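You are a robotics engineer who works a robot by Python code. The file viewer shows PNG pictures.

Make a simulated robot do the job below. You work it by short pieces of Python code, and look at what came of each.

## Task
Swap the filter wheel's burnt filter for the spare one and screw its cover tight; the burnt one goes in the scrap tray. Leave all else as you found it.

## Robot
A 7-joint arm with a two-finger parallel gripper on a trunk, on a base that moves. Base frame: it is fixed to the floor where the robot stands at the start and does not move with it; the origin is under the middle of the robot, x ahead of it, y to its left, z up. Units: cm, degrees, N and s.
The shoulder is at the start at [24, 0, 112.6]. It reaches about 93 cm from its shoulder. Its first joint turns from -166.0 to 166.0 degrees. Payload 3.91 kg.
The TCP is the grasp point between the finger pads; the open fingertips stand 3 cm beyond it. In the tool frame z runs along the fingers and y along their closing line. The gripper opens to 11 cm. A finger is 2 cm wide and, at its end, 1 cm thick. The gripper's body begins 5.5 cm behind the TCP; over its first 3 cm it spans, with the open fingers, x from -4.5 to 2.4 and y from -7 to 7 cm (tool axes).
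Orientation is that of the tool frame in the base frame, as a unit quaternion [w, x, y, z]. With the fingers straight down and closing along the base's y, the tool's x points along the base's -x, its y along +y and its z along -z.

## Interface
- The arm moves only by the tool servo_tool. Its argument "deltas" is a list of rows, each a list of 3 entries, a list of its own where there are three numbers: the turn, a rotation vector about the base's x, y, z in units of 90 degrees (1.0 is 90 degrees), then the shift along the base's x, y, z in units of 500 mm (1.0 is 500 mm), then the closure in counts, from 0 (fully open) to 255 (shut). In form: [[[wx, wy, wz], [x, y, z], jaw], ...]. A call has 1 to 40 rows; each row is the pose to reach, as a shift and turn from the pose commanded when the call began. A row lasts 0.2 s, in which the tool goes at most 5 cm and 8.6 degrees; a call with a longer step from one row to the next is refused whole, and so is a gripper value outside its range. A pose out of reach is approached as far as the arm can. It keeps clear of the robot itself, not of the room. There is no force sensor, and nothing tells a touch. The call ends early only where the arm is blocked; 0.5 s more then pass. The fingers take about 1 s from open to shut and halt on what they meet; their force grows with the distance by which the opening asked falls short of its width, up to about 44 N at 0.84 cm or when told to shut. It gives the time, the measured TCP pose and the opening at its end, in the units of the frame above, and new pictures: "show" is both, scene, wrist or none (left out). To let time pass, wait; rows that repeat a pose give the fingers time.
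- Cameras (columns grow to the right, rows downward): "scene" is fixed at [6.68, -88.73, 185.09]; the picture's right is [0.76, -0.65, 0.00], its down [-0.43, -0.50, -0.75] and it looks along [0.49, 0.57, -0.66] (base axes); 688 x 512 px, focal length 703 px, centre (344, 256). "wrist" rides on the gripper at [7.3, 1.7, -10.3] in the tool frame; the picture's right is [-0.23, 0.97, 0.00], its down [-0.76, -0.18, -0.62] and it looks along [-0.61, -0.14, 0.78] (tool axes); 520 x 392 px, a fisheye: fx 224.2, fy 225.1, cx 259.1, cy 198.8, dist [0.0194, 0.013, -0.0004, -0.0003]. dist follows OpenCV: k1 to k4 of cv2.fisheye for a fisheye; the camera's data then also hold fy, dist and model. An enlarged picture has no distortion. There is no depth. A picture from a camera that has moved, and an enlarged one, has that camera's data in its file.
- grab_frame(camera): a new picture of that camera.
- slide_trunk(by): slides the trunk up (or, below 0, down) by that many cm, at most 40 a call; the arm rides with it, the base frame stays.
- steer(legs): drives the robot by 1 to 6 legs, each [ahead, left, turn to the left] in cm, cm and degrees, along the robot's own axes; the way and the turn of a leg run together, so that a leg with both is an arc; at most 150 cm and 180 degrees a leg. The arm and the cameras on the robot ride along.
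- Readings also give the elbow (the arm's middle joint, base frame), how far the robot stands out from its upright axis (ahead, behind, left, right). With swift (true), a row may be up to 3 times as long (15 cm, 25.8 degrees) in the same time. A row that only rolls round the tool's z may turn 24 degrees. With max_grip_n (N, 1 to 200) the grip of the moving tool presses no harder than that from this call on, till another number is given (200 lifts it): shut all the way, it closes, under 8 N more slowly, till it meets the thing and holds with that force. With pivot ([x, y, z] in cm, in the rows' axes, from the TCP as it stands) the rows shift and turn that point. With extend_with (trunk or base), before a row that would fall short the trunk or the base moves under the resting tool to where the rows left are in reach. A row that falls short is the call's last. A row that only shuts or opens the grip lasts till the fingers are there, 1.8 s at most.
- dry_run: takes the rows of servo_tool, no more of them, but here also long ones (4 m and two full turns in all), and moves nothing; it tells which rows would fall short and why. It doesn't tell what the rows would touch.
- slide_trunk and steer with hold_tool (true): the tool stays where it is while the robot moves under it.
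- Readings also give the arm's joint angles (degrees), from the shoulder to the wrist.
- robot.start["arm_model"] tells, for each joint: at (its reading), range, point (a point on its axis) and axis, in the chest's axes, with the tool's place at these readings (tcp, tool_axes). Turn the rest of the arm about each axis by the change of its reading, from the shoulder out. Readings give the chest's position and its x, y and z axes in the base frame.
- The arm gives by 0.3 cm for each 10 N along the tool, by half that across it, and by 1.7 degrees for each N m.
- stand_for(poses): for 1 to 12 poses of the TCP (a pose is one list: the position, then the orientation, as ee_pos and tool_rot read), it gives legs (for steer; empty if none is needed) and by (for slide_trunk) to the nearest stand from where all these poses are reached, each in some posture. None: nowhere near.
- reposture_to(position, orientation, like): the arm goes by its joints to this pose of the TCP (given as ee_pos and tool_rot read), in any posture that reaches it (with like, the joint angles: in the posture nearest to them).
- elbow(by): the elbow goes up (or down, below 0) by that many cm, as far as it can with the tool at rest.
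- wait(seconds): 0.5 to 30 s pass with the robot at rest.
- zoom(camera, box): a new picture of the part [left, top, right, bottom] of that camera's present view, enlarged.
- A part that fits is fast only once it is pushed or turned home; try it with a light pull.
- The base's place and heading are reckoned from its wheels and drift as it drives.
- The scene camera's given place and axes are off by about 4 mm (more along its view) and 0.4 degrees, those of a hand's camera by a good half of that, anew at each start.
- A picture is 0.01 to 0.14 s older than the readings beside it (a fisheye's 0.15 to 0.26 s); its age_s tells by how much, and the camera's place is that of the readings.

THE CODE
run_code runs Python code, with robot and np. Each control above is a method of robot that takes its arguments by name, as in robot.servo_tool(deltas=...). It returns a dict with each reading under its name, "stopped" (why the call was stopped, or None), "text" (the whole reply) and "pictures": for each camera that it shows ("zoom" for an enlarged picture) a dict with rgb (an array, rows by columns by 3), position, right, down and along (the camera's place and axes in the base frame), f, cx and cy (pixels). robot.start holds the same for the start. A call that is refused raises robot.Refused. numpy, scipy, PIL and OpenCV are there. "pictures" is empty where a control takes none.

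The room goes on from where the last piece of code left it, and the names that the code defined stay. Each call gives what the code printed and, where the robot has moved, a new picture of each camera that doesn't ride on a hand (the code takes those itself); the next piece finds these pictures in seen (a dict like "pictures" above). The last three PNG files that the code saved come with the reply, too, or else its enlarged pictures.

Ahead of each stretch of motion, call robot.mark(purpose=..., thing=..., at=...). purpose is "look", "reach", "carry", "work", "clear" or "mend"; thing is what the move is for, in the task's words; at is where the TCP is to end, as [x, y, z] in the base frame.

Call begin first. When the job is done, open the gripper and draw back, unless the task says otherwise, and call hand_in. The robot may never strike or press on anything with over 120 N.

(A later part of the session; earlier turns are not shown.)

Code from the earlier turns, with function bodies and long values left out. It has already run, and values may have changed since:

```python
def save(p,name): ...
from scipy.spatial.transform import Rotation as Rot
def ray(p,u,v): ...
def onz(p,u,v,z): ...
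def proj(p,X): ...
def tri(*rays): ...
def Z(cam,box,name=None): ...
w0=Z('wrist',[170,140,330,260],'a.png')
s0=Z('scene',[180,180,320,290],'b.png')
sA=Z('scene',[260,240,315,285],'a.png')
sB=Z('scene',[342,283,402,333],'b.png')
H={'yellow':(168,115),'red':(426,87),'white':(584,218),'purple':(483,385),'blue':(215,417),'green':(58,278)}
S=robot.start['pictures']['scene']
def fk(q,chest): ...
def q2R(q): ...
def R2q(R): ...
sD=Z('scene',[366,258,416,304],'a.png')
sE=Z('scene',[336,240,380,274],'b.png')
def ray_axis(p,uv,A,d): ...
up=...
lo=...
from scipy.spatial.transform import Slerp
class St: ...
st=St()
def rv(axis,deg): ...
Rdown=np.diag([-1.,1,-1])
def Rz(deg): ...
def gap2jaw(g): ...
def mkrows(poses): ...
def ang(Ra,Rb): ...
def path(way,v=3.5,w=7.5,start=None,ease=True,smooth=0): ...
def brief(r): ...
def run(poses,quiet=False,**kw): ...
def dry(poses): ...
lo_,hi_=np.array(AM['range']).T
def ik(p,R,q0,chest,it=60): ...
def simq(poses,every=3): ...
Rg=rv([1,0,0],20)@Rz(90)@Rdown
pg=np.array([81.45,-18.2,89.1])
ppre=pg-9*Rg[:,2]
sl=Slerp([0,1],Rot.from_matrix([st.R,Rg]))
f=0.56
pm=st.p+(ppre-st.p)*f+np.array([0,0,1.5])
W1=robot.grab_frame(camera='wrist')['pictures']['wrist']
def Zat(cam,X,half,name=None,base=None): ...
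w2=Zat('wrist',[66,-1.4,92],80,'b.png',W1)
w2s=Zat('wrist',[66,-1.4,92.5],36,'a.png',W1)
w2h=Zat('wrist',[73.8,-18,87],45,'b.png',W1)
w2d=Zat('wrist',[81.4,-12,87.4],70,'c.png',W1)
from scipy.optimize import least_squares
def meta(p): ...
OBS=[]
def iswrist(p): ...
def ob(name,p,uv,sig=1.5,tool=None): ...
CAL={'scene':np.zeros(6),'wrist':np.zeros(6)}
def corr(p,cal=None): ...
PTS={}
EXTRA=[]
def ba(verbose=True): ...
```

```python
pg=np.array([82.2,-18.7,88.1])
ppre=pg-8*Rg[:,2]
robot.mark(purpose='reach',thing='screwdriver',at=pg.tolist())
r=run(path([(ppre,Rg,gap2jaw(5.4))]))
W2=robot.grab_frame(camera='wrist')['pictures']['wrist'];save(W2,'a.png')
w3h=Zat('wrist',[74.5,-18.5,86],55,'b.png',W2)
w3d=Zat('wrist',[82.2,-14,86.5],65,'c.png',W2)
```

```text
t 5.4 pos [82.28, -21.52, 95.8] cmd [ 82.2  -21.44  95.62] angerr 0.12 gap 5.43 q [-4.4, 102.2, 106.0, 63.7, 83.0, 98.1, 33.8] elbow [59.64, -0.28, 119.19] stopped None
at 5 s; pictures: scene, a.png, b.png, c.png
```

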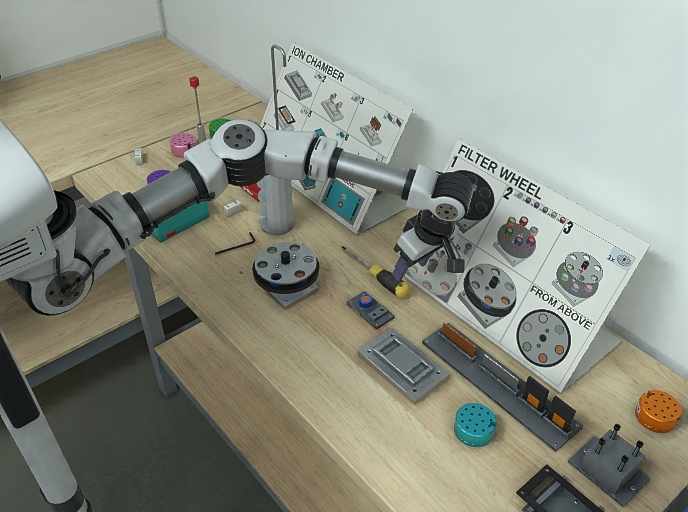

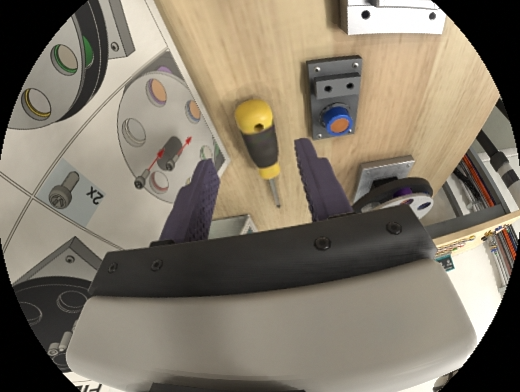

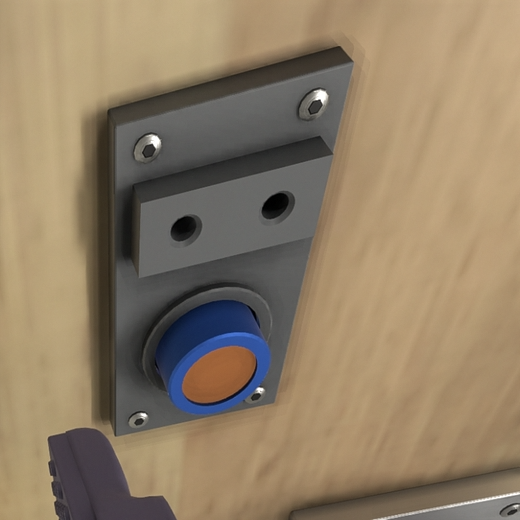

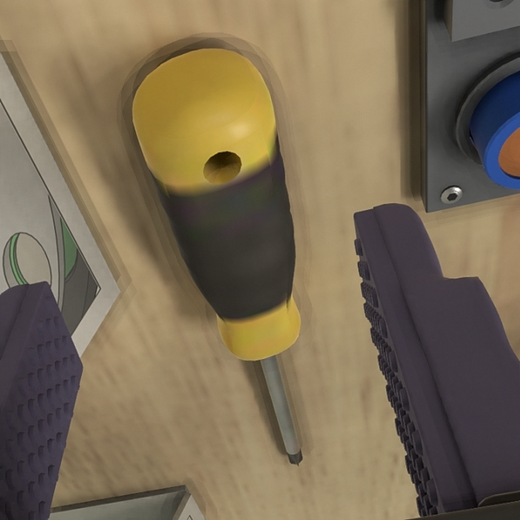

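```python
ob('h1',w3h,(278,207.5),1.5);ob('h2',w3h,(185.5,230),1.5);ob('spare',w3h,(219,374),1.5)
ob('b1',w3h,(314.5,106),1.5);ob('b2',w3h,(148,150),1.5);ob('b3',w3h,(256,396),2);ob('b4',w3h,(138.5,421),1.5)
ob('hang',w3d,(222,167),2)
ob('tip0',w3d,(296,463),1.5);ob('tip0',sE,(98,97),3)
ob('sh0',w3d,(270,359),4);ob('sh0',sE,(537,406),8)
ob('plc',w3d,(122,290),2);ob('plc',sD,(397,128),3);ob('plc',w2d,(300,327),2)
ba()
def fit_axis(obs,A0,d0,prof):
    pass
A=np.array([82.2,0,86.6]);d=np.array([0,1.,0])
for nm,p,L in [('sDup',sD,up),('sDlo',sD,lo),('w3L',w3d,[(133,115),(140,145),(160,195),(178,245),(200,288),(218,318),(223,340)]),('w3R',w3d,[(272,100),(276,130),(286,180),(295,235),(294,285),(300,325)]),('w2U',w2d,[(160,199),(180,208),(230,222),(270,243),(320,272),(350,284)]),('w2L',w2d,[(137,262),(165,271),(205,287),(250,301),(302,313),(340,328)])]:
    print(nm,[tuple(np.round(ray_axis(corr(p),uv,A,d),2).tolist()) for uv in L])
```

```text
cal {'scene': array([ 0.19,  0.21, -0.23, -0.16,  0.22, -0.54]), 'wrist': array([ 0.21,  0.1 ,  0.16, -0.08, -0.13,  0.06])} sd [0.26 0.26 0.42 0.11 0.11 0.14 0.1  0.15 0.16 0.14 0.11 0.12] cost 13.160608906332765
b1 [ 72.76 -22.56  85.91] sd [0.11 0.11 0.19] [0.3, 0.8, 0.5]
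b2 [ 76.17 -22.57  85.91] sd [0.11 0.1  0.19] [0.2, 0.7, 0.3]
b3 [ 72.78 -14.74  85.91] sd [0.11 0.1  0.19] [0.4, 0.3, 0.0]
b4 [ 76.21 -14.76  85.91] sd [0.1  0.1  0.19] [0.1, 0.2, 0.0]
c_blue [61.99 -4.89 91.89] sd [0.11 0.1  0.2 ] [0.1, 0.1]
c_green [62.   -0.27 91.89] sd [0.11 0.1  0.2 ] [0.1, 0.2]
c_purple [66.   -7.18 91.89] sd [0.11 0.1  0.2 ] [0.4, 0.4]
c_red [70.02 -0.27 91.89] sd [0.1 0.1 0.2] [0.1, 0.1]
c_white [70.   -4.87 91.89] sd [0.1  0.09 0.2 ] [0.2, 0.2]
c_yellow [66.02  2.06 91.88] sd [0.1 0.1 0.2] [0.2, 0.1, 1.6]
h1 [ 73.42 -20.97  86.6 ] sd [0.11 0.1  0.19] [0.1, 0.2, 0.2]
h2 [ 75.43 -20.99  86.6 ] sd [0.11 0.1  0.19] [0.4, 1.0, 0.4]
hang [ 81.94 -19.42  88.15] sd [0.1 0.1 0.2] [0.4, 0.3, 0.2]
keydot [64.99 14.72 85.14] sd [0.14 0.13 0.27] [0.1, 0.1]
keyend [60.42 15.84 84.83] sd [0.14 0.13 0.27] [0.3, 0.2]
keyshort [70.12 16.85 84.95] sd [0.15 0.14 0.28] [0.2, 0.2]
knob [66.03 -2.56 94.05] sd [0.11 0.1  0.22] [0.1, 0.0]
knot [61.24  7.36 84.7 ] sd [0.12 0.12 0.24] [0.3, 0.5, 0.5]
plc [ 86.35 -13.4   85.52] sd [0.1  0.11 0.22] [0.2, 0.7, 1.3]
s1 [63.95 -2.54 92.32] sd [0.11 0.1  0.22] [0.2, 0.2]
s2 [68.14 -2.56 92.34] sd [0.11 0.1  0.22] [0.1, 0.1]
sh0 [ 82.2  -10.16  86.63] sd [0.16 0.25 0.31] [1.7, 1.4]
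spare [ 74.5  -17.24  87.38] sd [0.1 0.1 0.2] [0.8, 0.3, 0.7]
tip0 [82.61 -0.27 85.39] sd [0.1  0.14 0.23] [1.2, 0.8]
sDup [(-10.29, 0.2), (-10.48, 0.6), (-10.93, 1.03), (-11.46, 1.21), (-12.25, 1.1), (-13.17, 1.15), (-13.87, 1.43), (-14.79, 1.61), (-15.8, 1.69), (-16.84, 1.71), (-17.93, 1.67), (-18.72, 1.66), (-19.39, 1.79), (-20.19, 1.62), (-20.82, 1.21)]
sDlo [(-10.54, -0.87), (-11.02, -1.27), (-11.58, -1.45), (-12.3, -1.39), (-13.15, -1.32), (-13.98, -1.57), (-15.13, -1.78), (-16.22, -1.79), (-17.23, -1.71), (-18.23, -1.65), (-19.07, -1.63), (-19.59, -1.69), (-20.28, -1.58), (-20.77, -1.26)]
w3L [(-20.41, 1.56), (-19.59, 1.66), (-17.99, 1.63), (-16.17, 1.66), (-14.27, 1.5), (-12.72, 1.3), (-11.63, 1.39)]
w3R [(-19.66, -1.62), (-18.81, -1.58), (-17.22, -1.58), (-15.21, -1.53), (-13.15, -1.2), (-11.2, -1.11)]
w2U [(-20.12, -1.56), (-19.35, -1.55), (-17.44, -1.92), (-15.64, -1.74), (-13.14, -1.36), (-11.61, -1.41)]
w2L [(-19.96, 1.79), (-18.93, 1.72), (-17.32, 1.77), (-15.44, 1.63), (-13.15, 1.22), (-11.22, 1.24)]
at 5 s; pictures: none, as the robot has not moved
```

```python
T=84.95
Rg=Rz(-1.1)@rv([1,0,0],20)@Rz(90)@Rdown
C0=np.array([82.23,-19.05,86.62]);tip0=np.array([82.6,-0.27,85.3])
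pg=C0-1.8*Rg[:,2]
robot.mark(purpose='reach',thing='screwdriver',at=pg.tolist())
P=path([(pg,Rg,gap2jaw(4.8))],v=2.5)
r=run(P+[(pg,Rg,255)],max_grip_n=3)
W=robot.grab_frame(camera='wrist')['pictures']['wrist'];save(W,'a.png')
g=Zat('scene',C0+[0,5,0],45,'b.png',S)
```

```text
t 8.3 pos [82.1, -19.56, 88.46] cmd [ 82.22 -19.67  88.31] angerr 0.16 gap 3.32 q [-6.6, 96.9, 109.4, 66.4, 86.6, 92.1, 33.1] elbow [60.04, 0.62, 115.86] stopped None
at 8 s; pictures: scene, a.png, b.png
```

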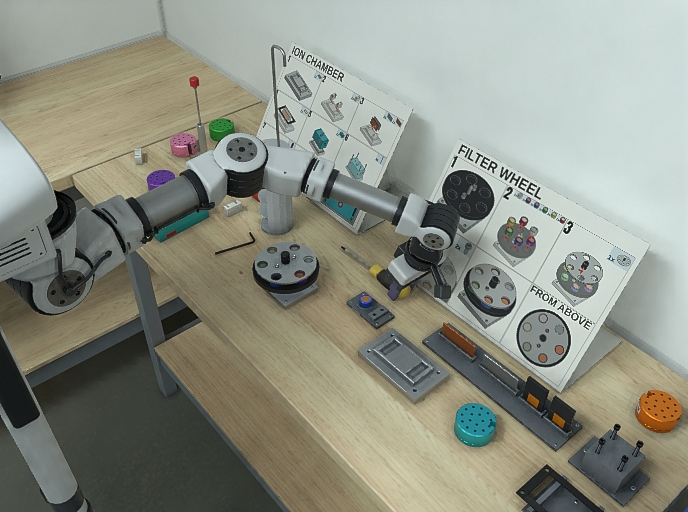

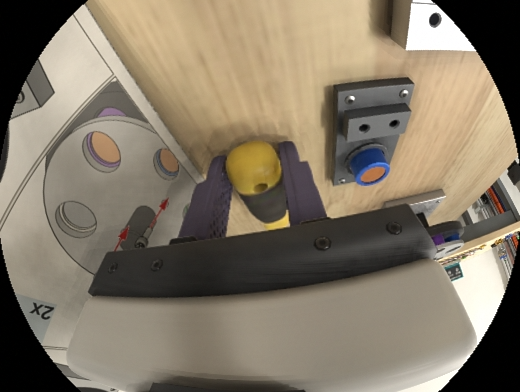

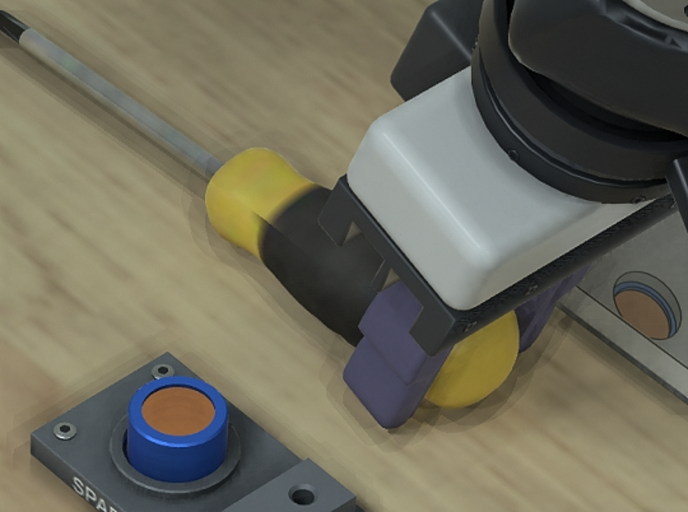

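```python
w4h=Zat('wrist',[74.5,-18.5,86],62,'c.png',W)
ax=Rz(-1.1)@np.array([1.,0,0])
L0=np.linalg.norm(C0-tip0);e0=np.degrees(np.arcsin((C0-tip0)[2]/L0));print(L0,e0)
def arcpose(e,Rh,L=L0):
    C=tip0+rv(ax,-(e-e0))@(C0-tip0)*L/L0
    return (C-1.8*Rh[:,2],Rh,255)
robot.mark(purpose='carry',thing='screwdriver',at=arcpose(70,Rg)[0].tolist())
r=run(path([arcpose(e,Rg) for e in (8,12,16,20,24)],v=1.3))
W=robot.grab_frame(camera='wrist')['pictures']['wrist'];save(W,'a.png')
g=Zat('scene',[82.4,-10,89],55,'b.png',S)
print(proj(corr(g),tip0))
```

```text
18.829968135926308 4.019789573980163
t 10.2 pos [82.39, -17.96, 94.64] cmd [ 82.25 -18.08  94.65] angerr 0.07 gap 3.32 q [-9.5, 102.3, 106.4, 68.7, 83.8, 96.1, 34.8] elbow [59.5, 2.41, 119.59] stopped None
[135.04 175.16]
at 10 s; pictures: scene, c.png, a.png, b.png
```

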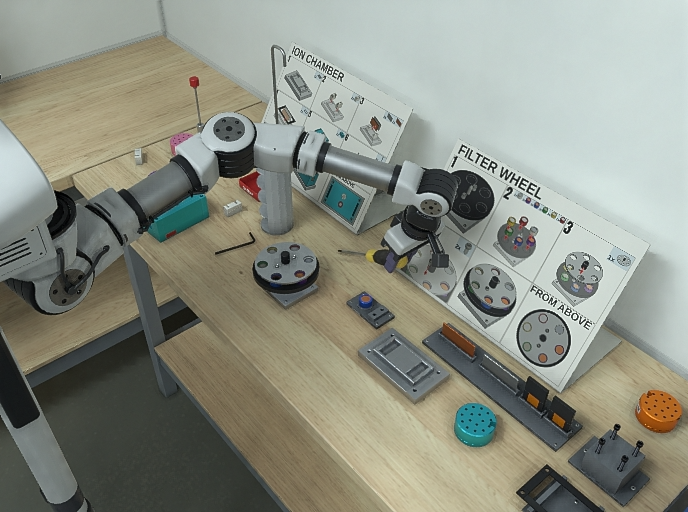

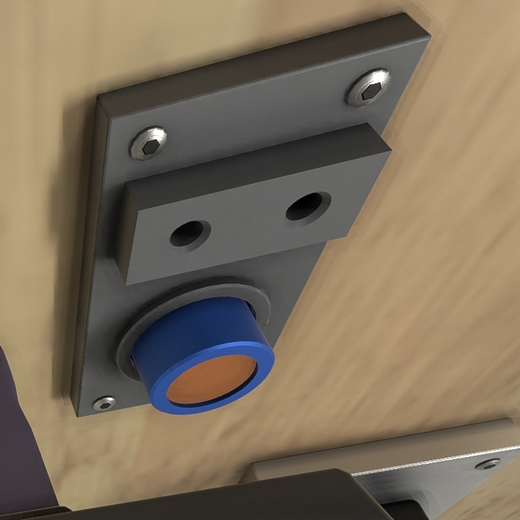

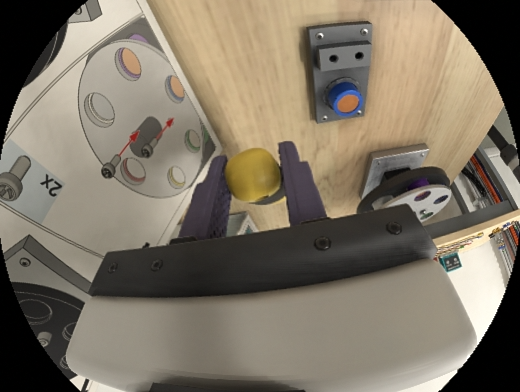

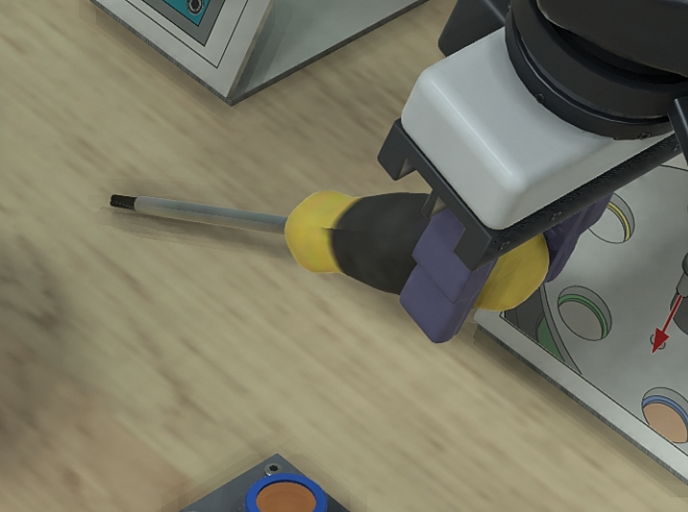

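```python
ob('h1',w4h,(308.5,208.5),1.5);ob('h2',w4h,(190.5,236),1.5);ob('spare',w4h,(212,378),1.5)
ob('b1',w4h,(371,90),2);ob('b2',w4h,(151,146),2);ob('b4',w4h,(105.5,405),1.5)
ba(False)
print('tip now',onz(corr(g),111,201,85.2))
ROD=np.array([77.,13.2])
def clear_rod(q,ch):
    pts=fk(q,ch)[2];segs=[(pts[2],pts[3]),(pts[3],pts[4]),(pts[4],pts[5]),(pts[5],pts[6])];best=99
    for a,b in segs:
        X=a+(b-a)*np.linspace(0,1,30)[:,None]
        dd=np.hypot(np.linalg.norm(X[:,:2]-ROD,axis=1),np.maximum(0,X[:,2]-128.5));best=min(best,dd.min())
    return best
def simq(poses,every=3):
    q=st.last['joint angles'];ch=np.array(st.last['chest position'])
    for i,(p,R,j) in enumerate(poses):
        q,e=ik(p,R,q,ch)
        if i%every==0 or i==len(poses)-1: print(i,p,np.round(q),'elb',fk(q,ch)[2][3],'rod %.1f'%clear_rod(q,ch),'LIM' if ((q<lo_)|(q>hi_)).any() else '', '%.2f'%e)
def standpose(tip,e,Rh,L=L0):
    C=np.array(tip)+L*np.array([0,-np.cos(np.radians(e)),np.sin(np.radians(e))])
    return (C-1.8*Rh[:,2],Rh,255)
Rv=Rz(90)@Rdown
Rh=lambda t: rv([1,0,0],t)@Rv
way=[standpose([81.3,-2,85.2],36,Rh(20)),standpose([81,-4.5,85.2],48,Rh(18)),standpose([80.7,-7,85.2],60,Rh(14)),standpose([80.5,-9.5,85.2],72,Rh(8))]
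P=path(way,v=1.6);simq(P);dry(P)
```

```text
cal {'scene': array([ 0.2 ,  0.17,  0.79, -0.05,  0.27, -0.51]), 'wrist': array([ 0.02,  0.18,  0.29, -0.54, -0.06,  0.1 ])} sd [0.26 0.26 0.37 0.11 0.11 0.14 0.09 0.15 0.16 0.09 0.1  0.11] cost 39.367642348491465
tip now [81.55 -0.43 85.2 ]
0 [ 82.1  -18.05  95.16] [-10. 103. 106.  69.  83.  96.  34.] elb [ 59.38   2.68 119.64] rod 19.4  0.00
3 [ 81.17 -17.77  99.24] [-12. 106. 103.  72.  81.  99.  33.] elb [ 58.76   3.72 121.87] rod 19.1  0.00
6 [ 80.66 -16.6  103.57] [-17. 109.  98.  75.  77.  98.  35.] elb [ 57.69   6.79 123.84] rod 17.3  0.00
8 [ 80.5  -15.57 104.89] [-21. 109.  95.  77.  75.  96.  35.] elb [ 57.04   9.09 124.14] rod 15.7  0.00
every row is in reach
at 10 s; pictures: scene
```

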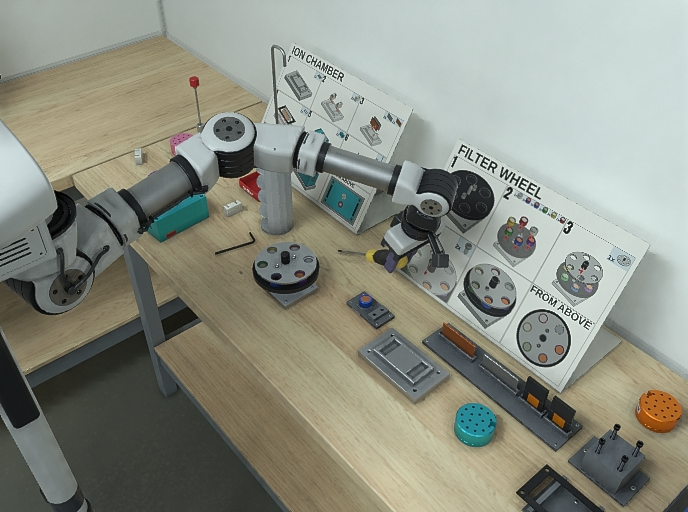

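```python
r=run(P)
W=robot.grab_frame(camera='wrist')['pictures']['wrist'];save(W,'a.png')
g=Zat('scene',[80.7,-12,96],75,'b.png',S)
print(proj(corr(g),[80.5,-9.5,85.2]))
```

```text
t 12.4 pos [80.66, -15.52, 105.06] cmd [ 80.5  -15.57 104.89] angerr 0.26 gap 3.29 q [-21.2, 109.2, 94.9, 76.7, 75.1, 96.3, 35.5] elbow [57.16, 8.99, 124.29] stopped None
[277.   407.12]
at 12 s; pictures: scene, a.png, b.png
```

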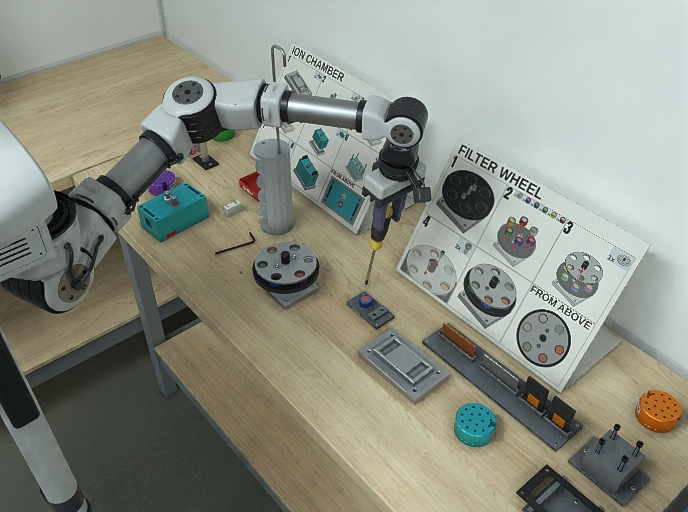

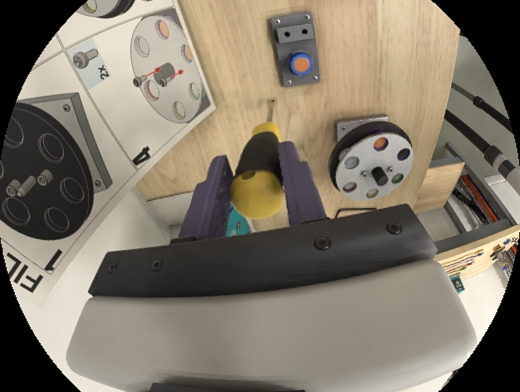

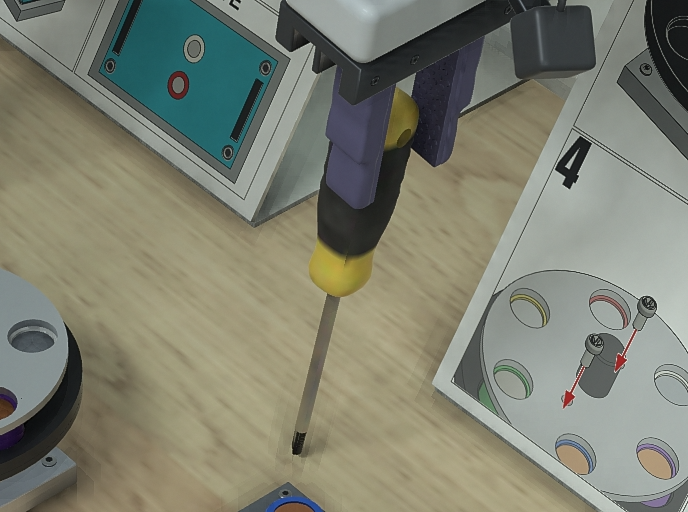

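```python
w5=Z('wrist',[215,90,315,230],'a.png')
g1=Z('scene',[345,245,395,295],'b.png')
g2=Z('scene',[355,190,415,255],'c.png')
TP=(np.array(r['ee_pos']),q2R(r['tool_rot']))
```

```text
at 12 s; pictures: a.png, b.png, c.png
```

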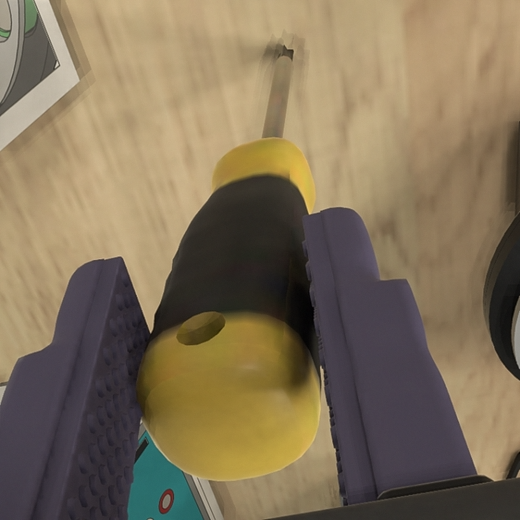

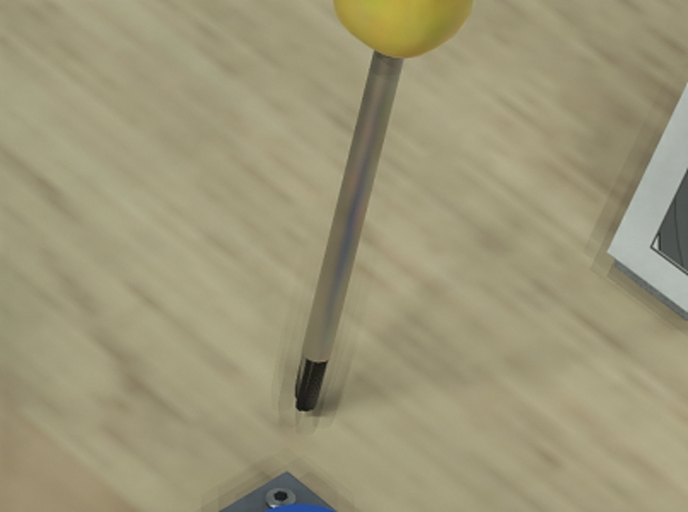

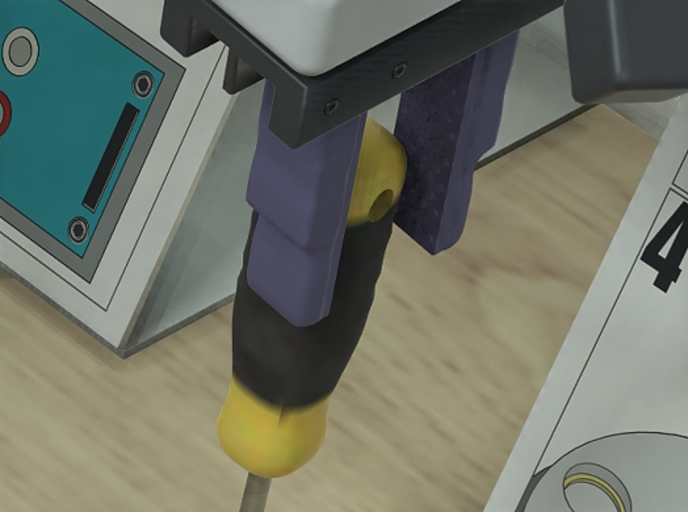

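```python
VIEW={}
def vkey(m): return tuple(np.round(m['position'],2))
def corr(p,cal=None,view=None):
    w=iswrist(p)
    c=np.array((cal or CAL)['wrist' if w else 'scene'])
    if w: c=c+(view if view is not None else VIEW).get(vkey(p),0)
    Rc=np.array([p['right'],p['down'],p['along']]).T
    U,_,Vt=np.linalg.svd(Rc);Rc=U@Vt
    R2=Rc@Rot.from_rotvec(np.radians(c[3:])).as_matrix()
    q=dict(p);q['position']=np.array(p['position'])+Rc@c[:3];q['right'],q['down'],q['along']=R2.T
    return q
def ba(verbose=True,show=None):
    names=sorted({o[0] for o in OBS});vk=sorted({vkey(o[1]) for o in OBS if iswrist(o[1])})
    X0=[]
    for n in names:
        if n in PTS: X0.append(PTS[n]);continue
        rs=[]
        for o in OBS:
            if o[0]==n:
                a,d=ray(corr(o[1]),*o[2])
                if o[4] is not None: a,d=o[4][1].T@(a-o[4][0]),o[4][1].T@d
                rs.append((a,d))
        X0.append(tri(*rs)[0])
    nv=6*len(vk)
    def res(x,det=False):
        cal={'scene':x[:6],'wrist':x[6:12]};V=dict(zip(vk,x[12:12+nv].reshape(-1,6)));P=dict(zip(names,x[12+nv:].reshape(-1,3)));out=[];cache={}
        for n,m,uv,sig,tool in OBS:
            X=P[n] if tool is None else tool[0]+tool[1]@P[n]
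            k=(vkey(m),m['f'],m['cx'],m['cy'])
            if k not in cache: cache[k]=corr(m,cal,V)
            out.append((proj(cache[k],X)-uv)/sig)
        if det: return out
        ex=[np.atleast_1d(f(P)) for f in EXTRA]
        return np.concatenate(out+ex+[x[:6]/np.array([.3,.3,.6,.3,.3,.3]),x[6:12]/np.array([.17,.17,.3,.17,.17,.17]),x[12:12+nv]/np.tile([.07,.07,.07,.1,.1,.1],len(vk))])
    s=least_squares(res,np.r_[CAL['scene'],CAL['wrist'],np.ravel([VIEW.get(k,np.zeros(6)) for k in vk]),np.ravel(X0)],method='lm')
    CAL['scene'],CAL['wrist']=s.x[:6],s.x[6:12]
    VIEW.update(dict(zip(vk,s.x[12:12+nv].reshape(-1,6))))
    PTS.update(dict(zip(names,s.x[12+nv:].reshape(-1,3))))
    sd=np.sqrt(np.diag(np.linalg.inv(s.jac.T@s.jac)))
    print('cal',CAL,'sd',sd[:12],'cost',s.cost)
    rs=res(s.x,True)
    if verbose:
        for k in vk: print(np.array(k),VIEW[k])
    for i,n in enumerate(names):
        if verbose or (show and n in show): print(n,PTS[n],'sd',sd[12+nv+3*i:15+nv+3*i],[round(float(np.linalg.norm(r)),1) for r,o in zip(rs,OBS) if o[0]==n])
ba(False,['h1','s1','s2','spare','b1','knot','tip0'])
def plane(p,a,b):
    o,d1=ray(p,*a);_,d2=ray(p,*b);n=np.cross(d1,d2);return o,n/np.linalg.norm(n)
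def axis2(pa,a1,a2,pb,b1,b2):
    o1,n1=plane(corr(pa),a1,a2);o2,n2=plane(corr(pb),b1,b2)
    d=np.cross(n1,n2);print('plane angle',np.degrees(np.arcsin(np.linalg.norm(d))));d/=np.linalg.norm(d)
    if d[2]>0:d=-d
    X,e=tri(ray(corr(pa),*a1),ray(corr(pb),*b1));return X,d,e
X,d,e=axis2(w5,(286,50),(272,137),g1,(305,409),(388,55));print(X,d,e)
Xt=TP[1].T@(X-TP[0]);dt=TP[1].T@d;print('tool',Xt,dt,'at z=0',Xt-dt*Xt[2]/dt[2])
w5w=Zat('wrist',[66,-2.5,92.3],45,'a.png',W)
w5h=Zat('wrist',[74.5,-18.5,86],42,'b.png',W)
```

```text
cal {'scene': array([ 0.19,  0.19, -0.13, -0.15,  0.2 , -0.42]), 'wrist': array([ 0.15,  0.09,  0.12, -0.13, -0.05,  0.13])} sd [0.26 0.26 0.48 0.12 0.11 0.15 0.11 0.16 0.19 0.14 0.12 0.13] cost 16.398702453622533
b1 [ 72.72 -22.5   85.93] sd [0.13 0.15 0.2 ] [0.4, 0.6, 0.6, 0.4]
h1 [ 73.39 -20.92  86.61] sd [0.12 0.15 0.2 ] [0.1, 0.1, 0.3, 0.3]
knot [61.21  7.35 84.85] sd [0.14 0.15 0.25] [0.2, 0.3, 0.4]
s1 [63.93 -2.52 92.39] sd [0.12 0.14 0.22] [0.2, 0.1]
s2 [68.12 -2.54 92.39] sd [0.12 0.14 0.23] [0.1, 0.1]
spare [ 74.46 -17.2   87.37] sd [0.12 0.14 0.21] [1.4, 0.4, 0.2, 1.1]
tip0 [82.55 -0.26 85.44] sd [0.12 0.18 0.24] [0.9, 0.6]
plane angle 30.726491148466813
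[ 78.79 -12.49  85.07] [-0.12  0.08 -0.99] [0.03069490353186556, 0.030694903531880792]
tool [-0.21  1.96 20.21] [0.06 0.12 0.99] at z=0 [-1.39 -0.53  0.  ]
at 12 s; pictures: a.png, b.png
```

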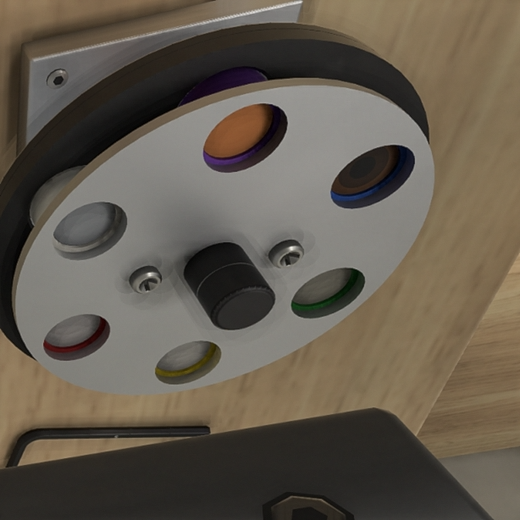

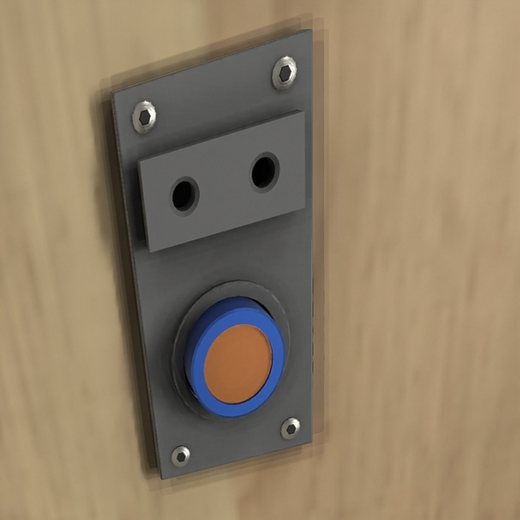

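```python
for k,v in {'blue':(373,177),'purple':(245,138),'white':(90,231),'red':(76.5,337.5),'yellow':(188,362.5),'green':(327.5,293.5)}.items(): ob('c_'+k,w5w,v,1.5)
ob('s1',w5w,(290,259),2);ob('s2',w5w,(148,284),2);ob('knob',w5w,(243,307),2)
ob('h1',w5h,(265.5,172),1.5);ob('h2',w5h,(186,196),1.5);ob('spare',w5h,(238.5,363),1.5)
ob('b1',w5h,(285,74),1.5);ob('b2',w5h,(145,118),1.5);ob('b3',w5h,(290.5,429),1.5);ob('b4',w5h,(181,457),1.5)
ba(False,['h1','h2','s1','s2','spare','b1','knot','tip0','knob','c_blue'])
PS=np.array([0,1.3,9.9,10.2,10.7,11.2,12,12.9,13.65,14.7,15.7,16.8,17.8,18.6,19.2,19.95,20.5,20.9,21.])
PR=np.array([.1,.25,.25,.6,1.1,1.33,1.25,1.23,1.5,1.69,1.72,1.69,1.65,1.64,1.7,1.6,1.23,.6,0.01])
ss=np.linspace(0,21,211);rr=np.interp(ss,PS,PR)
def sil_res(p,uv,tip,d,smin=10.):
    o,r_=ray(p,*uv);m=ss>=smin
    # signed gap between ray and solid of revolution
    e1=np.cross(d,[1,0.1,0]);e1/=np.linalg.norm(e1);e2=np.cross(d,e1)
    t=(((tip-ss[m,None]*d)-o)@d)/(r_@d);X=o+t[:,None]*r_
    rad=np.linalg.norm(X-(tip-ss[m,None]*d),axis=1)
    return np.min(rad-rr[m])*abs(r_@d)
def line_res(p,uv,tip,d):
    o,r_=ray(p,*uv);n=np.cross(r_,d);return (o-tip)@n/np.linalg.norm(n)
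def fitdrv(tips,lines,sils,tip,d):
    tips=[(corr(p),uv) for p,uv in tips];lines=[(corr(p),uv) for p,uv in lines];sils=[(corr(p),uv) for p,uv in sils]
    def res(x):
        t=x[:3];dd=np.array([x[3],x[4],-1.]);dd/=np.linalg.norm(dd);out=[]
        for p,uv in tips:
            o,r_=ray(p,*uv);out+=list(np.cross(t-o,r_)/.04)
        out+=[line_res(p,uv,t,dd)/.02 for p,uv in lines]
        out+=[sil_res(p,uv,t,dd)/.06 for p,uv in sils]
        return np.array(out)
    s=least_squares(res,np.r_[tip,-d[0]/d[2],-d[1]/d[2]]);dd=np.array([s.x[3],s.x[4],-1.]);print('res',s.fun)
    return s.x[:3],dd/np.linalg.norm(dd)
def intool(X,d,TP):
    Xt=TP[1].T@(X-TP[0]);dt=TP[1].T@d;print('tip tool',Xt,'dir',np.round(dt,4).tolist(),'ball',Xt-19.2*dt,'belly',Xt-15.7*dt);return Xt,dt
X,d=fitdrv([(w5,(286,50)),(g1,(305,410))],[(w5,(272,137)),(g1,(388,55)),(g1,(316,360))],
 [(w5,uv) for uv in [(137,390),(321,400),(230,480),(175,465),(290,458),(213,180),(315,195),(270,138),(175,260)]]+[(g2,uv) for uv in [(218,430),(327,425),(232,335),(376,280),(407,165),(275,477),(380,123)]],X,d)
print(X,d);intool(X,d,TP)
```

```text
cal {'scene': array([ 0.19,  0.16, -0.16, -0.15,  0.2 , -0.37]), 'wrist': array([ 0.16,  0.1 ,  0.15, -0.15, -0.04,  0.13])} sd [0.26 0.25 0.47 0.11 0.11 0.14 0.11 0.15 0.19 0.12 0.11 0.12] cost 18.189126725687096
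b1 [ 72.73 -22.47  85.93] sd [0.12 0.14 0.19] [0.4, 0.7, 0.6, 0.5, 0.1]
c_blue [61.98 -4.82 91.99] sd [0.11 0.13 0.19] [0.0, 0.4, 0.6]
h1 [ 73.4  -20.89  86.61] sd [0.11 0.14 0.19] [0.1, 0.1, 0.3, 0.3, 0.1]
h2 [ 75.4  -20.9   86.61] sd [0.11 0.14 0.19] [0.5, 1.1, 0.3, 0.5, 0.2]
knob [66.02 -2.52 94.13] sd [0.11 0.12 0.19] [0.3, 0.1, 0.6]
knot [61.22  7.38 84.88] sd [0.13 0.14 0.24] [0.2, 0.3, 0.3]
s1 [63.93 -2.51 92.44] sd [0.11 0.12 0.19] [0.2, 0.3, 0.3]
s2 [68.13 -2.52 92.42] sd [0.11 0.12 0.19] [0.2, 0.2, 0.4]
spare [ 74.47 -17.17  87.37] sd [0.11 0.14 0.19] [1.5, 0.4, 0.3, 1.1, 0.0]
tip0 [82.57 -0.24 85.46] sd [0.12 0.17 0.23] [0.9, 0.6]
res [ 1.5   0.99  0.4  -0.24 -1.05 -0.98  0.71  0.99 -1.26  1.1  -1.1  -0.7
  0.76 -0.96  0.24  0.2  -0.2  -0.45  0.6   0.28 -0.6  -1.05  0.58  0.76
 -0.68]
[ 78.76 -12.46  85.02] [-0.1   0.1  -0.99]
tip tool [-0.23  1.98 20.26] dir [0.0376, 0.1087, 0.9934] ball [-0.95 -0.1   1.18] belly [-0.82  0.28  4.66]
at 12 s; pictures: none, as the robot has not moved
```

```python
tipA=np.array([78.76,-12.46,85.02])
Kt=np.array([-0.9,0,2.6])
K0=st.p+st.R@Kt;d0=tipA-K0;sK=np.linalg.norm(d0);d0/=sK;print(K0,sK,d0)
def dirv(t): return np.array([0,np.sin(np.radians(t)),-np.cos(np.radians(t))])
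def hp(tip,d,s,Rhand,Kt): return (tip-s*d-Rhand@Kt,Rhand,255)
way=[]
for f in np.linspace(0,1,6)[1:]:
    d=d0*(1-f)+dirv(8)*f;d/=np.linalg.norm(d)
    way.append(hp(tipA,d,sK-0.5*f,Rh(8-28*f),Kt))
way.append(hp(tipA,dirv(8),sK-3.45,Rh(-20),Kt))
P=path(way,v=0.8,w=5);simq(P)
robot.mark(purpose='work',thing='screwdriver, seat its handle in the grip',at=way[-1][0].tolist())
r=run(P)
def look_drv():
    global W,TP
    TP=(np.array(st.last['ee_pos']),q2R(st.last['tool_rot']))
    W=robot.grab_frame(camera='wrist')['pictures']['wrist']
look_drv()
w5=Z('wrist',[190,90,330,250],'a.png')
g1=Zat('scene',[78.8,-13.5,93],50,'b.png',S)
```

```text
[ 80.5  -14.32 102.44] 17.60620459607184 [-0.1   0.11 -0.99]
0 [ 80.4  -15.53 104.9 ] [-22. 109.  94.  78.  74.  95.  35.] elb [ 56.93   9.67 123.98] rod 15.4  0.00
3 [ 79.61 -15.2  104.9 ] [-30. 105.  88.  83.  71.  88.  36.] elb [ 55.86  14.09 122.25] rod 13.2  0.00
6 [ 78.77 -14.8  104.71] [-37. 100.  83.  89.  68.  81.  37.] elb [ 54.42  18.41 119.11] rod 11.3  0.00
9 [ 78.76 -14.5  102.58] [-38.  98.  85.  90.  70.  79.  38.] elb [ 54.33  18.91 117.99] rod 11.1  0.00
11 [ 78.76 -14.39 101.79] [-38.  98.  85.  90.  70.  79.  38.] elb [ 54.31  19.05 117.6 ] rod 11.0  0.00
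t 15.3 pos [78.69, -14.42, 102.08] cmd [ 78.76 -14.39 101.79] angerr 0.21 gap 3.25 q [-37.8, 97.4, 84.9, 90.0, 70.2, 79.0, 37.7] elbow [54.32, 19.22, 117.33] stopped None
at 15 s; pictures: scene, a.png, b.png
```

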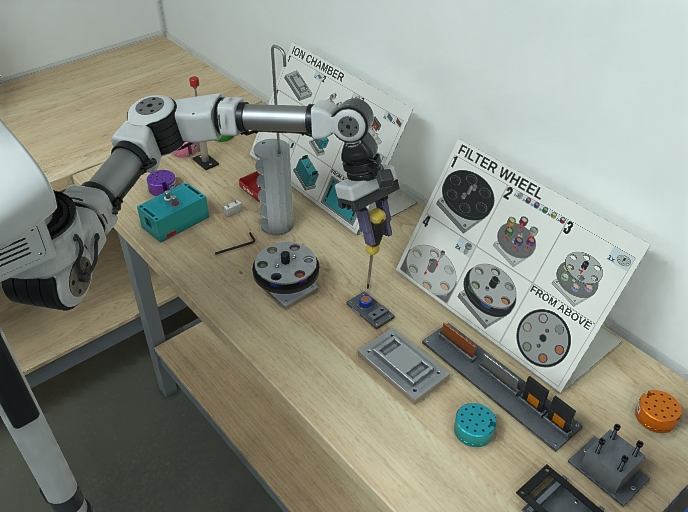

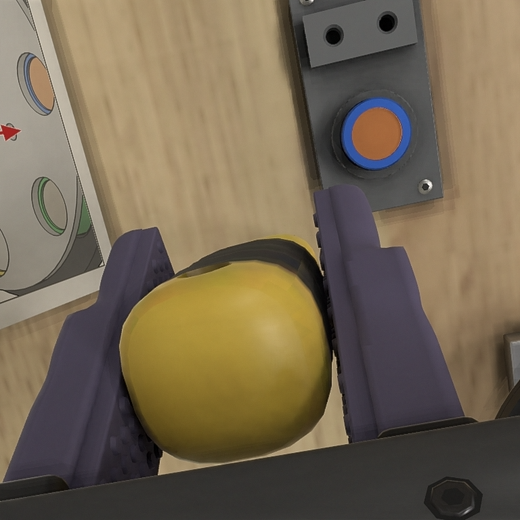

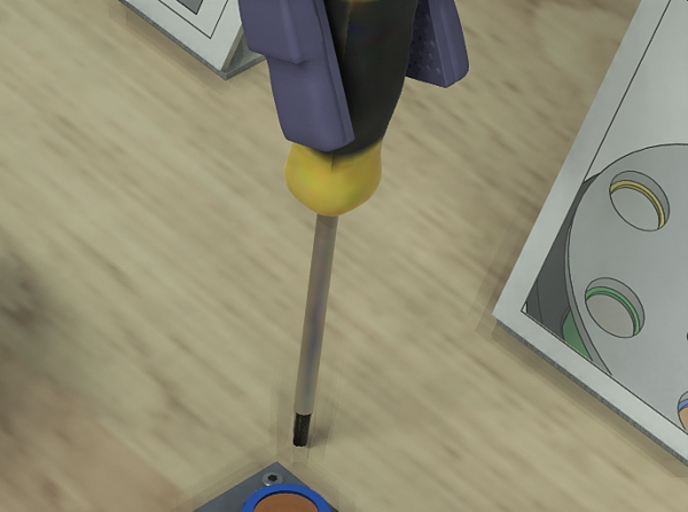

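```python
g2=Z('scene',[345,195,410,262],'c.png')
print(onz(corr(g1),300.5,445,85.02))
X,d=fitdrv([(g1,(300.5,445))],[(g1,(327,216)),(g1,(303,414))],
 [(w5,uv) for uv in [(120,345),(332,360),(230,462),(150,430),(305,435),(135,302),(265,238),(320,280)]]+[(g1,uv) for uv in [(285,172),(382,170),(402,90),(417,10)]],tipA,dirv(8))
print(X,d);Xt,dt=intool(X,d,TP)
```

```text
[ 78.39 -13.48  85.02]
res [-0.57 -0.07 -0.46 -0.01  0.46  0.26  0.86 -0.54 -0.57  1.63  0.99 -1.02
 -0.63  0.08  1.07 -0.4   1.36]
[ 78.78 -13.04  84.48] [-0.01  0.07 -1.  ]
tip tool [-7.38 -0.1  16.05] dir [-0.4112, 0.0062, 0.9115] ball [ 0.52 -0.21 -1.46] belly [-0.92 -0.19  1.73]
at 15 s; pictures: c.png
```

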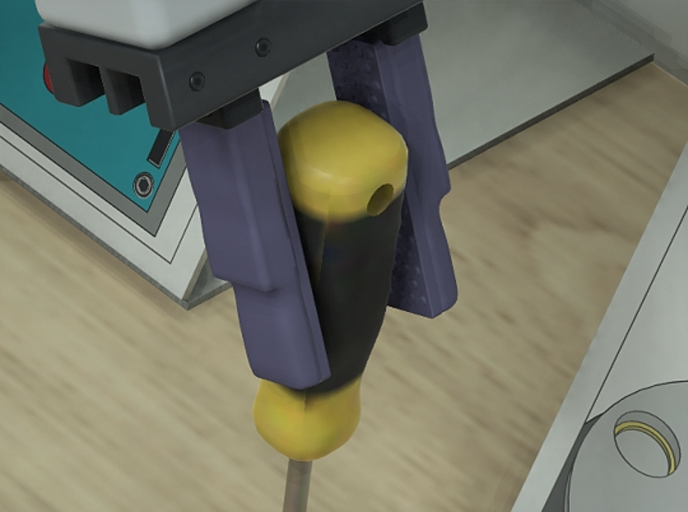

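```python
def fitdrv(tips,lines,sils,tip,d,extra=None):
    tips=[(corr(p),uv) for p,uv in tips];lines=[(corr(p),uv) for p,uv in lines];sils=[(corr(p),uv) for p,uv in sils]
    def res(x):
        t=x[:3];dd=np.array([x[3],x[4],-1.]);dd/=np.linalg.norm(dd);out=[]
        for p,uv in tips:
            o,r_=ray(p,*uv);out+=list(np.cross(t-o,r_)/.04)
        out+=[line_res(p,uv,t,dd)/.02 for p,uv in lines]
        out+=[sil_res(p,uv,t,dd)/.06 for p,uv in sils]
        if extra: out+=list(extra(t,dd))
        return np.array(out)
    s=least_squares(res,np.r_[tip,-d[0]/d[2],-d[1]/d[2]]);dd=np.array([s.x[3],s.x[4],-1.]);print('res',s.fun)
    return s.x[:3],dd/np.linalg.norm(dd)
X,d=fitdrv([(g1,(300.5,445))],[(g1,(327,216)),(g1,(303,414))],
 [(w5,uv) for uv in [(120,345),(332,360),(230,462),(150,430),(305,435),(135,302),(265,238),(320,280)]]+[(g1,uv) for uv in [(285,172),(382,170),(402,90),(417,10)]]+[(g2,uv) for uv in [(340,100),(408,155),(290,120),(385,120),(398,250),(385,310)]],tipA,dirv(8),lambda t,dd:[(t[2]-85.02)/.03])
print(X,d);Xt,dt=intool(X,d,TP)
```

```text
res [-1.39  0.58 -0.56  0.42  0.14 -1.04 -0.53 -1.41 -1.53  0.52 -0.47 -3.78
 -3.17  0.69  0.63 -0.38  0.92 -2.25  0.85 -1.7  -1.17  0.81 -0.57 -2.51]
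[ 78.48 -13.34  84.94] [-0.02  0.06 -1.  ]
tip tool [-6.93  0.2  15.71] dir [-0.4048, 0.0162, 0.9143] ball [ 0.85 -0.11 -1.84] belly [-0.57 -0.05  1.36]
at 15 s; pictures: none, as the robot has not moved
```

```python
tipA=np.array([78.42,-13.42,85.0])
Kt=np.array([0,0,0.1])
K0=st.p+st.R@Kt;d0=tipA-K0;sK=np.linalg.norm(d0);d0/=sK;print(K0,sK,d0)
way=[]
for f in np.linspace(0,1,6)[1:]:
    d=d0*(1-f)+dirv(0)*f;d/=np.linalg.norm(d)
    way.append(hp(tipA,d,sK-0.25*f,Rh(-20+20*f),Kt))
P=path(way,v=0.8,w=4)
robot.mark(purpose='work',thing='screwdriver, bring it in line with the fingers',at=way[-1][0].tolist())
r=run(P,max_grip_n=7)
look_drv()
w5=Z('wrist',[190,90,330,250],'a.png')
g1=Z('scene',[345,245,395,295],'b.png')
g2=Z('scene',[345,195,410,262],'c.png')
```

```text
[ 78.76 -14.42 101.7 ] 16.728913918347196 [-0.02  0.06 -1.  ]
t 17.2 pos [78.44, -13.34, 101.8] cmd [ 78.42 -13.42 101.58] angerr 0.37 gap 3.18 q [-30.9, 105.4, 91.9, 87.7, 74.6, 88.5, 33.5] elbow [55.5, 14.95, 122.02] stopped None
at 17 s; pictures: scene, a.png, b.png, c.png
```

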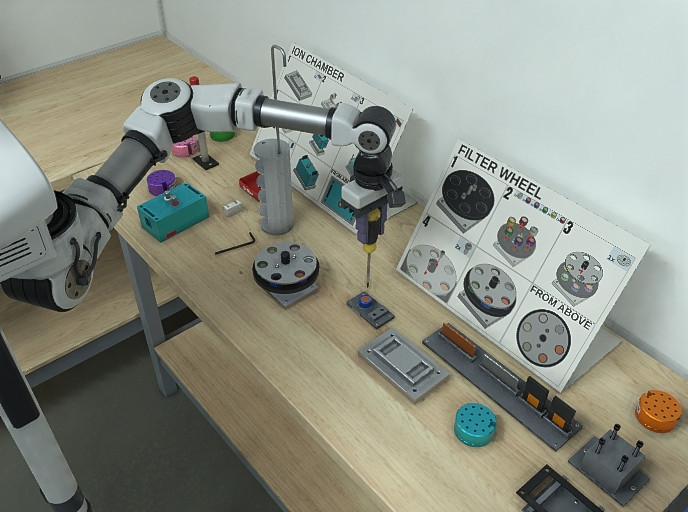

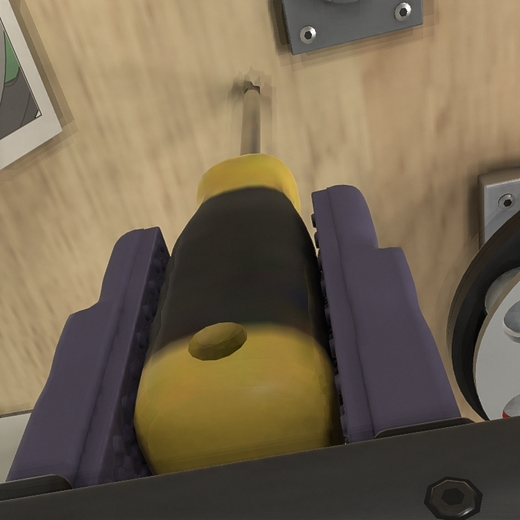

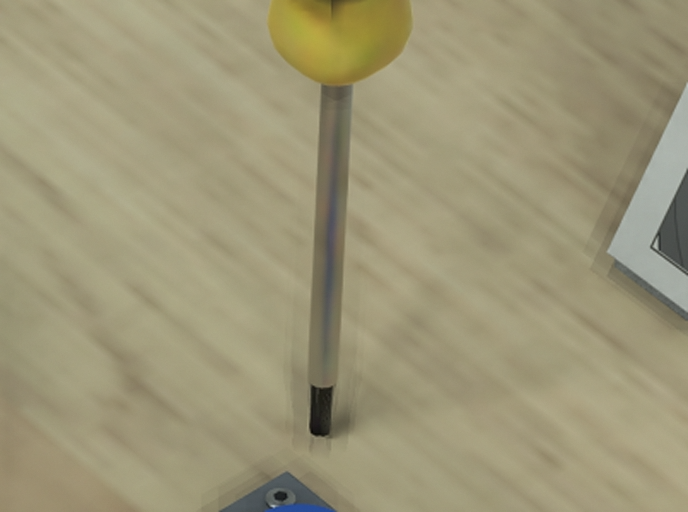

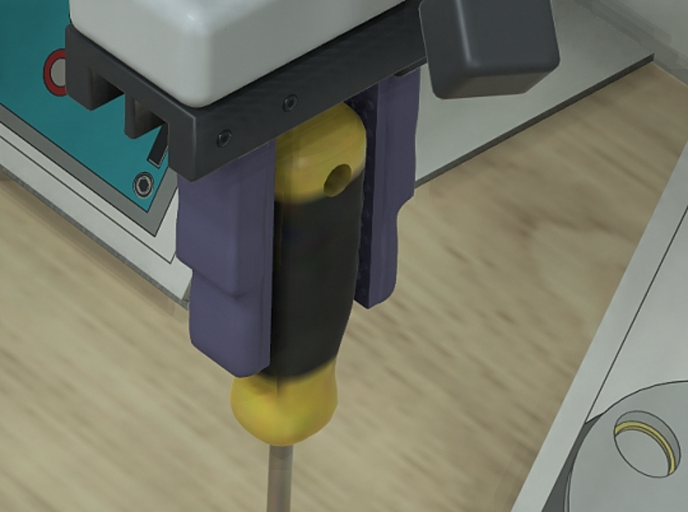

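```python
X,d=fitdrv([(w5,(252.5,85)),(g1,(320,435))],[(w5,(250,153)),(g1,(336.5,87)),(g1,(322,386))],
 [(w5,uv) for uv in [(135,420),(335,400),(197,195),(298,195),(255,154),(175,255),(315,250)]]+[(g2,uv) for uv in [(231,398),(338,395),(366,135),(358,260),(285,446)]],tipA,dirv(0))
print(X,d);Xt,dt=intool(X,d,TP)
```

```text
res [ 6.59  1.98  1.06 -2.08  0.15 -1.38  4.32 -2.47 -3.34 -0.4  -2.63 -1.26
 -0.1  -4.08 -3.65 -2.74 -0.32  1.16  1.13  0.06  2.54]
[ 78.58 -13.09  85.03] [ 0.01  0.03 -1.  ]
tip tool [-0.29 -0.04 16.77] dir [-0.0287, -0.0084, 0.9996] ball [ 0.26  0.12 -2.42] belly [0.16 0.09 1.08]
at 17 s; pictures: none, as the robot has not moved
```

```python
u,v=proj(W,X)
w6=Z('wrist',[u-17,v-6,u+17,v+28],'a.png')
X,d,e=axis2(w5,(252.5,85),(250,153),g1,(320,435),(336.5,87));print(X,d,e);intool(X,d,TP)
```

```text
plane angle 28.25864213922833
[ 78.61 -12.92  84.85] [ 0.    0.01 -1.  ] [0.1776398297041603, 0.17763982970416042]
tip tool [-0.47 -0.07 16.95] dir [-0.0104, 0.0051, 0.9999] ball [-0.27 -0.17 -2.25] belly [-0.3  -0.15  1.25]
at 17 s; pictures: a.png
```

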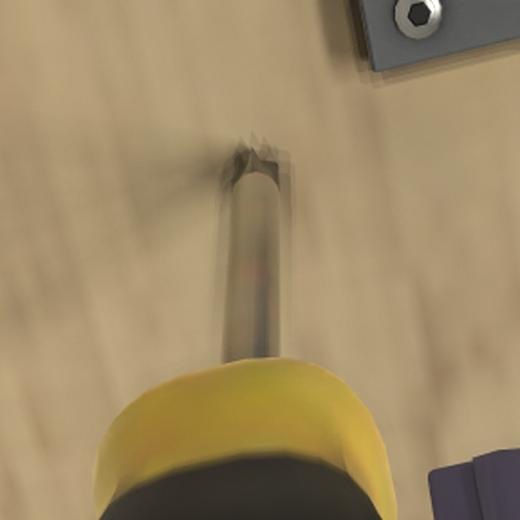

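```python
def Ry(yaw): return Rz(yaw)@Rdown
TIP=np.array([-0.35,-0.05,16.85])
def tp(X,R,j=255): return (np.array(X,float)-R@TIP,R,j)
s1=PTS['s1'].copy();s2=PTS['s2'].copy()
way=[(st.p+[0,0,3],st.R,255),tp([74,-11,94],Ry(50)),tp([67,-6.5,96.3],Ry(-5)),tp([s1[0],s1[1],95.6],Ry(-40)),tp([s1[0],s1[1],94.0],Ry(-45))]
P=[(st.p,st.R,255)]*2+path(way,v=3,w=8,smooth=1.0)
simq(P);dry(P)
```

```text
0 [ 78.42 -13.42 101.58] [-31. 105.  92.  88.  75.  89.  34.] elb [ 55.66  14.69 121.99] rod 13.5  0.00
3 [ 78.12 -13.28 104.26] [-31. 107.  90.  87.  73.  91.  35.] elb [ 55.25  14.7  123.25] rod 13.8  0.00
6 [ 75.58 -12.1  108.38] [-35. 109.  84.  91.  71.  95.  56.] elb [ 53.86  16.49 124.54] rod 14.6  0.00
9 [ 72.73 -10.55 111.17] [-39. 109.  78.  96.  70.  99.  77.] elb [ 52.44  18.61 124.9 ] rod 15.4  0.00
12 [ 69.7   -8.49 112.16] [-44. 107.  73. 102.  69. 102.  98.] elb [ 50.94  21.2  124.03] rod 16.3  0.00
15 [ 66.76  -6.36 113.01] [-48. 104.  68. 108.  69. 105. 119.] elb [ 49.5   23.53 122.7 ] rod 17.5  0.00
18 [ 64.67  -3.62 112.68] [-52. 100.  64. 113.  70. 109. 142.] elb [ 48.06  25.83 120.32] rod 18.1  0.00
21 [ 63.72  -2.23 110.85] [-54.  96.  64. 116.  72. 110. 158.] elb [ 47.38  27.05 117.78] rod 18.3  0.00
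every row is in reach
at 17 s; pictures: scene
```

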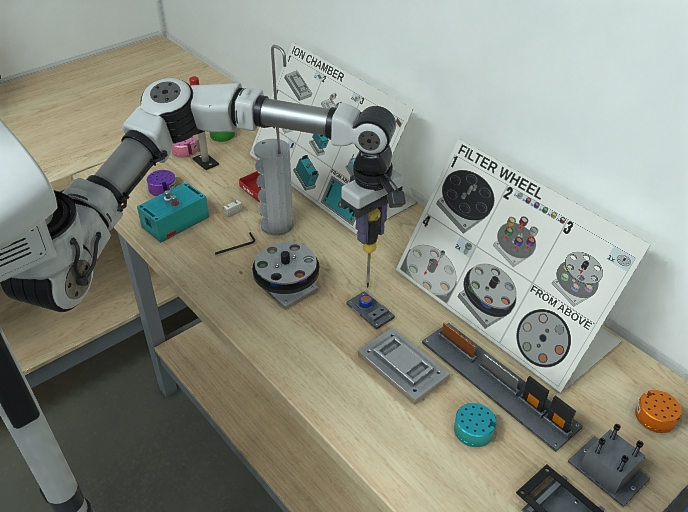

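```python
robot.mark(purpose='work',thing='near cover screw, set the screwdriver on it',at=tp(s1,Ry(-45))[0].tolist())
r=run(P[:8],max_grip_n=200)
def tipviews(n1=None,n2=None,hs=22,hw=17,off=(0,0,0)):
    look_drv();X=TP[0]+TP[1]@TIP
    u,v=proj(corr(W),X+off);a=Z('wrist',[u-hw,v-hw,u+hw,v+hw],n1)
    u,v=proj(corr(S),X+off);b=Z('scene',[u-hs*1.34,v-hs,u+hs*1.34,v+hs],n2)
    print('tip pred',X,proj(corr(a),X),proj(corr(b),X))
    return a,b,TP
V1=tipviews('a.png','b.png',off=np.array([0,0,2.]))
```

```text
t 19.5 pos [74.6, -11.59, 109.69] cmd [ 74.66 -11.67 109.61] angerr 0.29 gap 3.12 q [-36.1, 109.2, 82.2, 92.5, 70.5, 96.8, 63.1] elbow [53.58, 16.89, 124.85] stopped None
tip pred [ 74.82 -11.24  92.84] [260.02 217.16] [342.74 345.4 ]
at 19 s; pictures: scene, a.png, b.png
```

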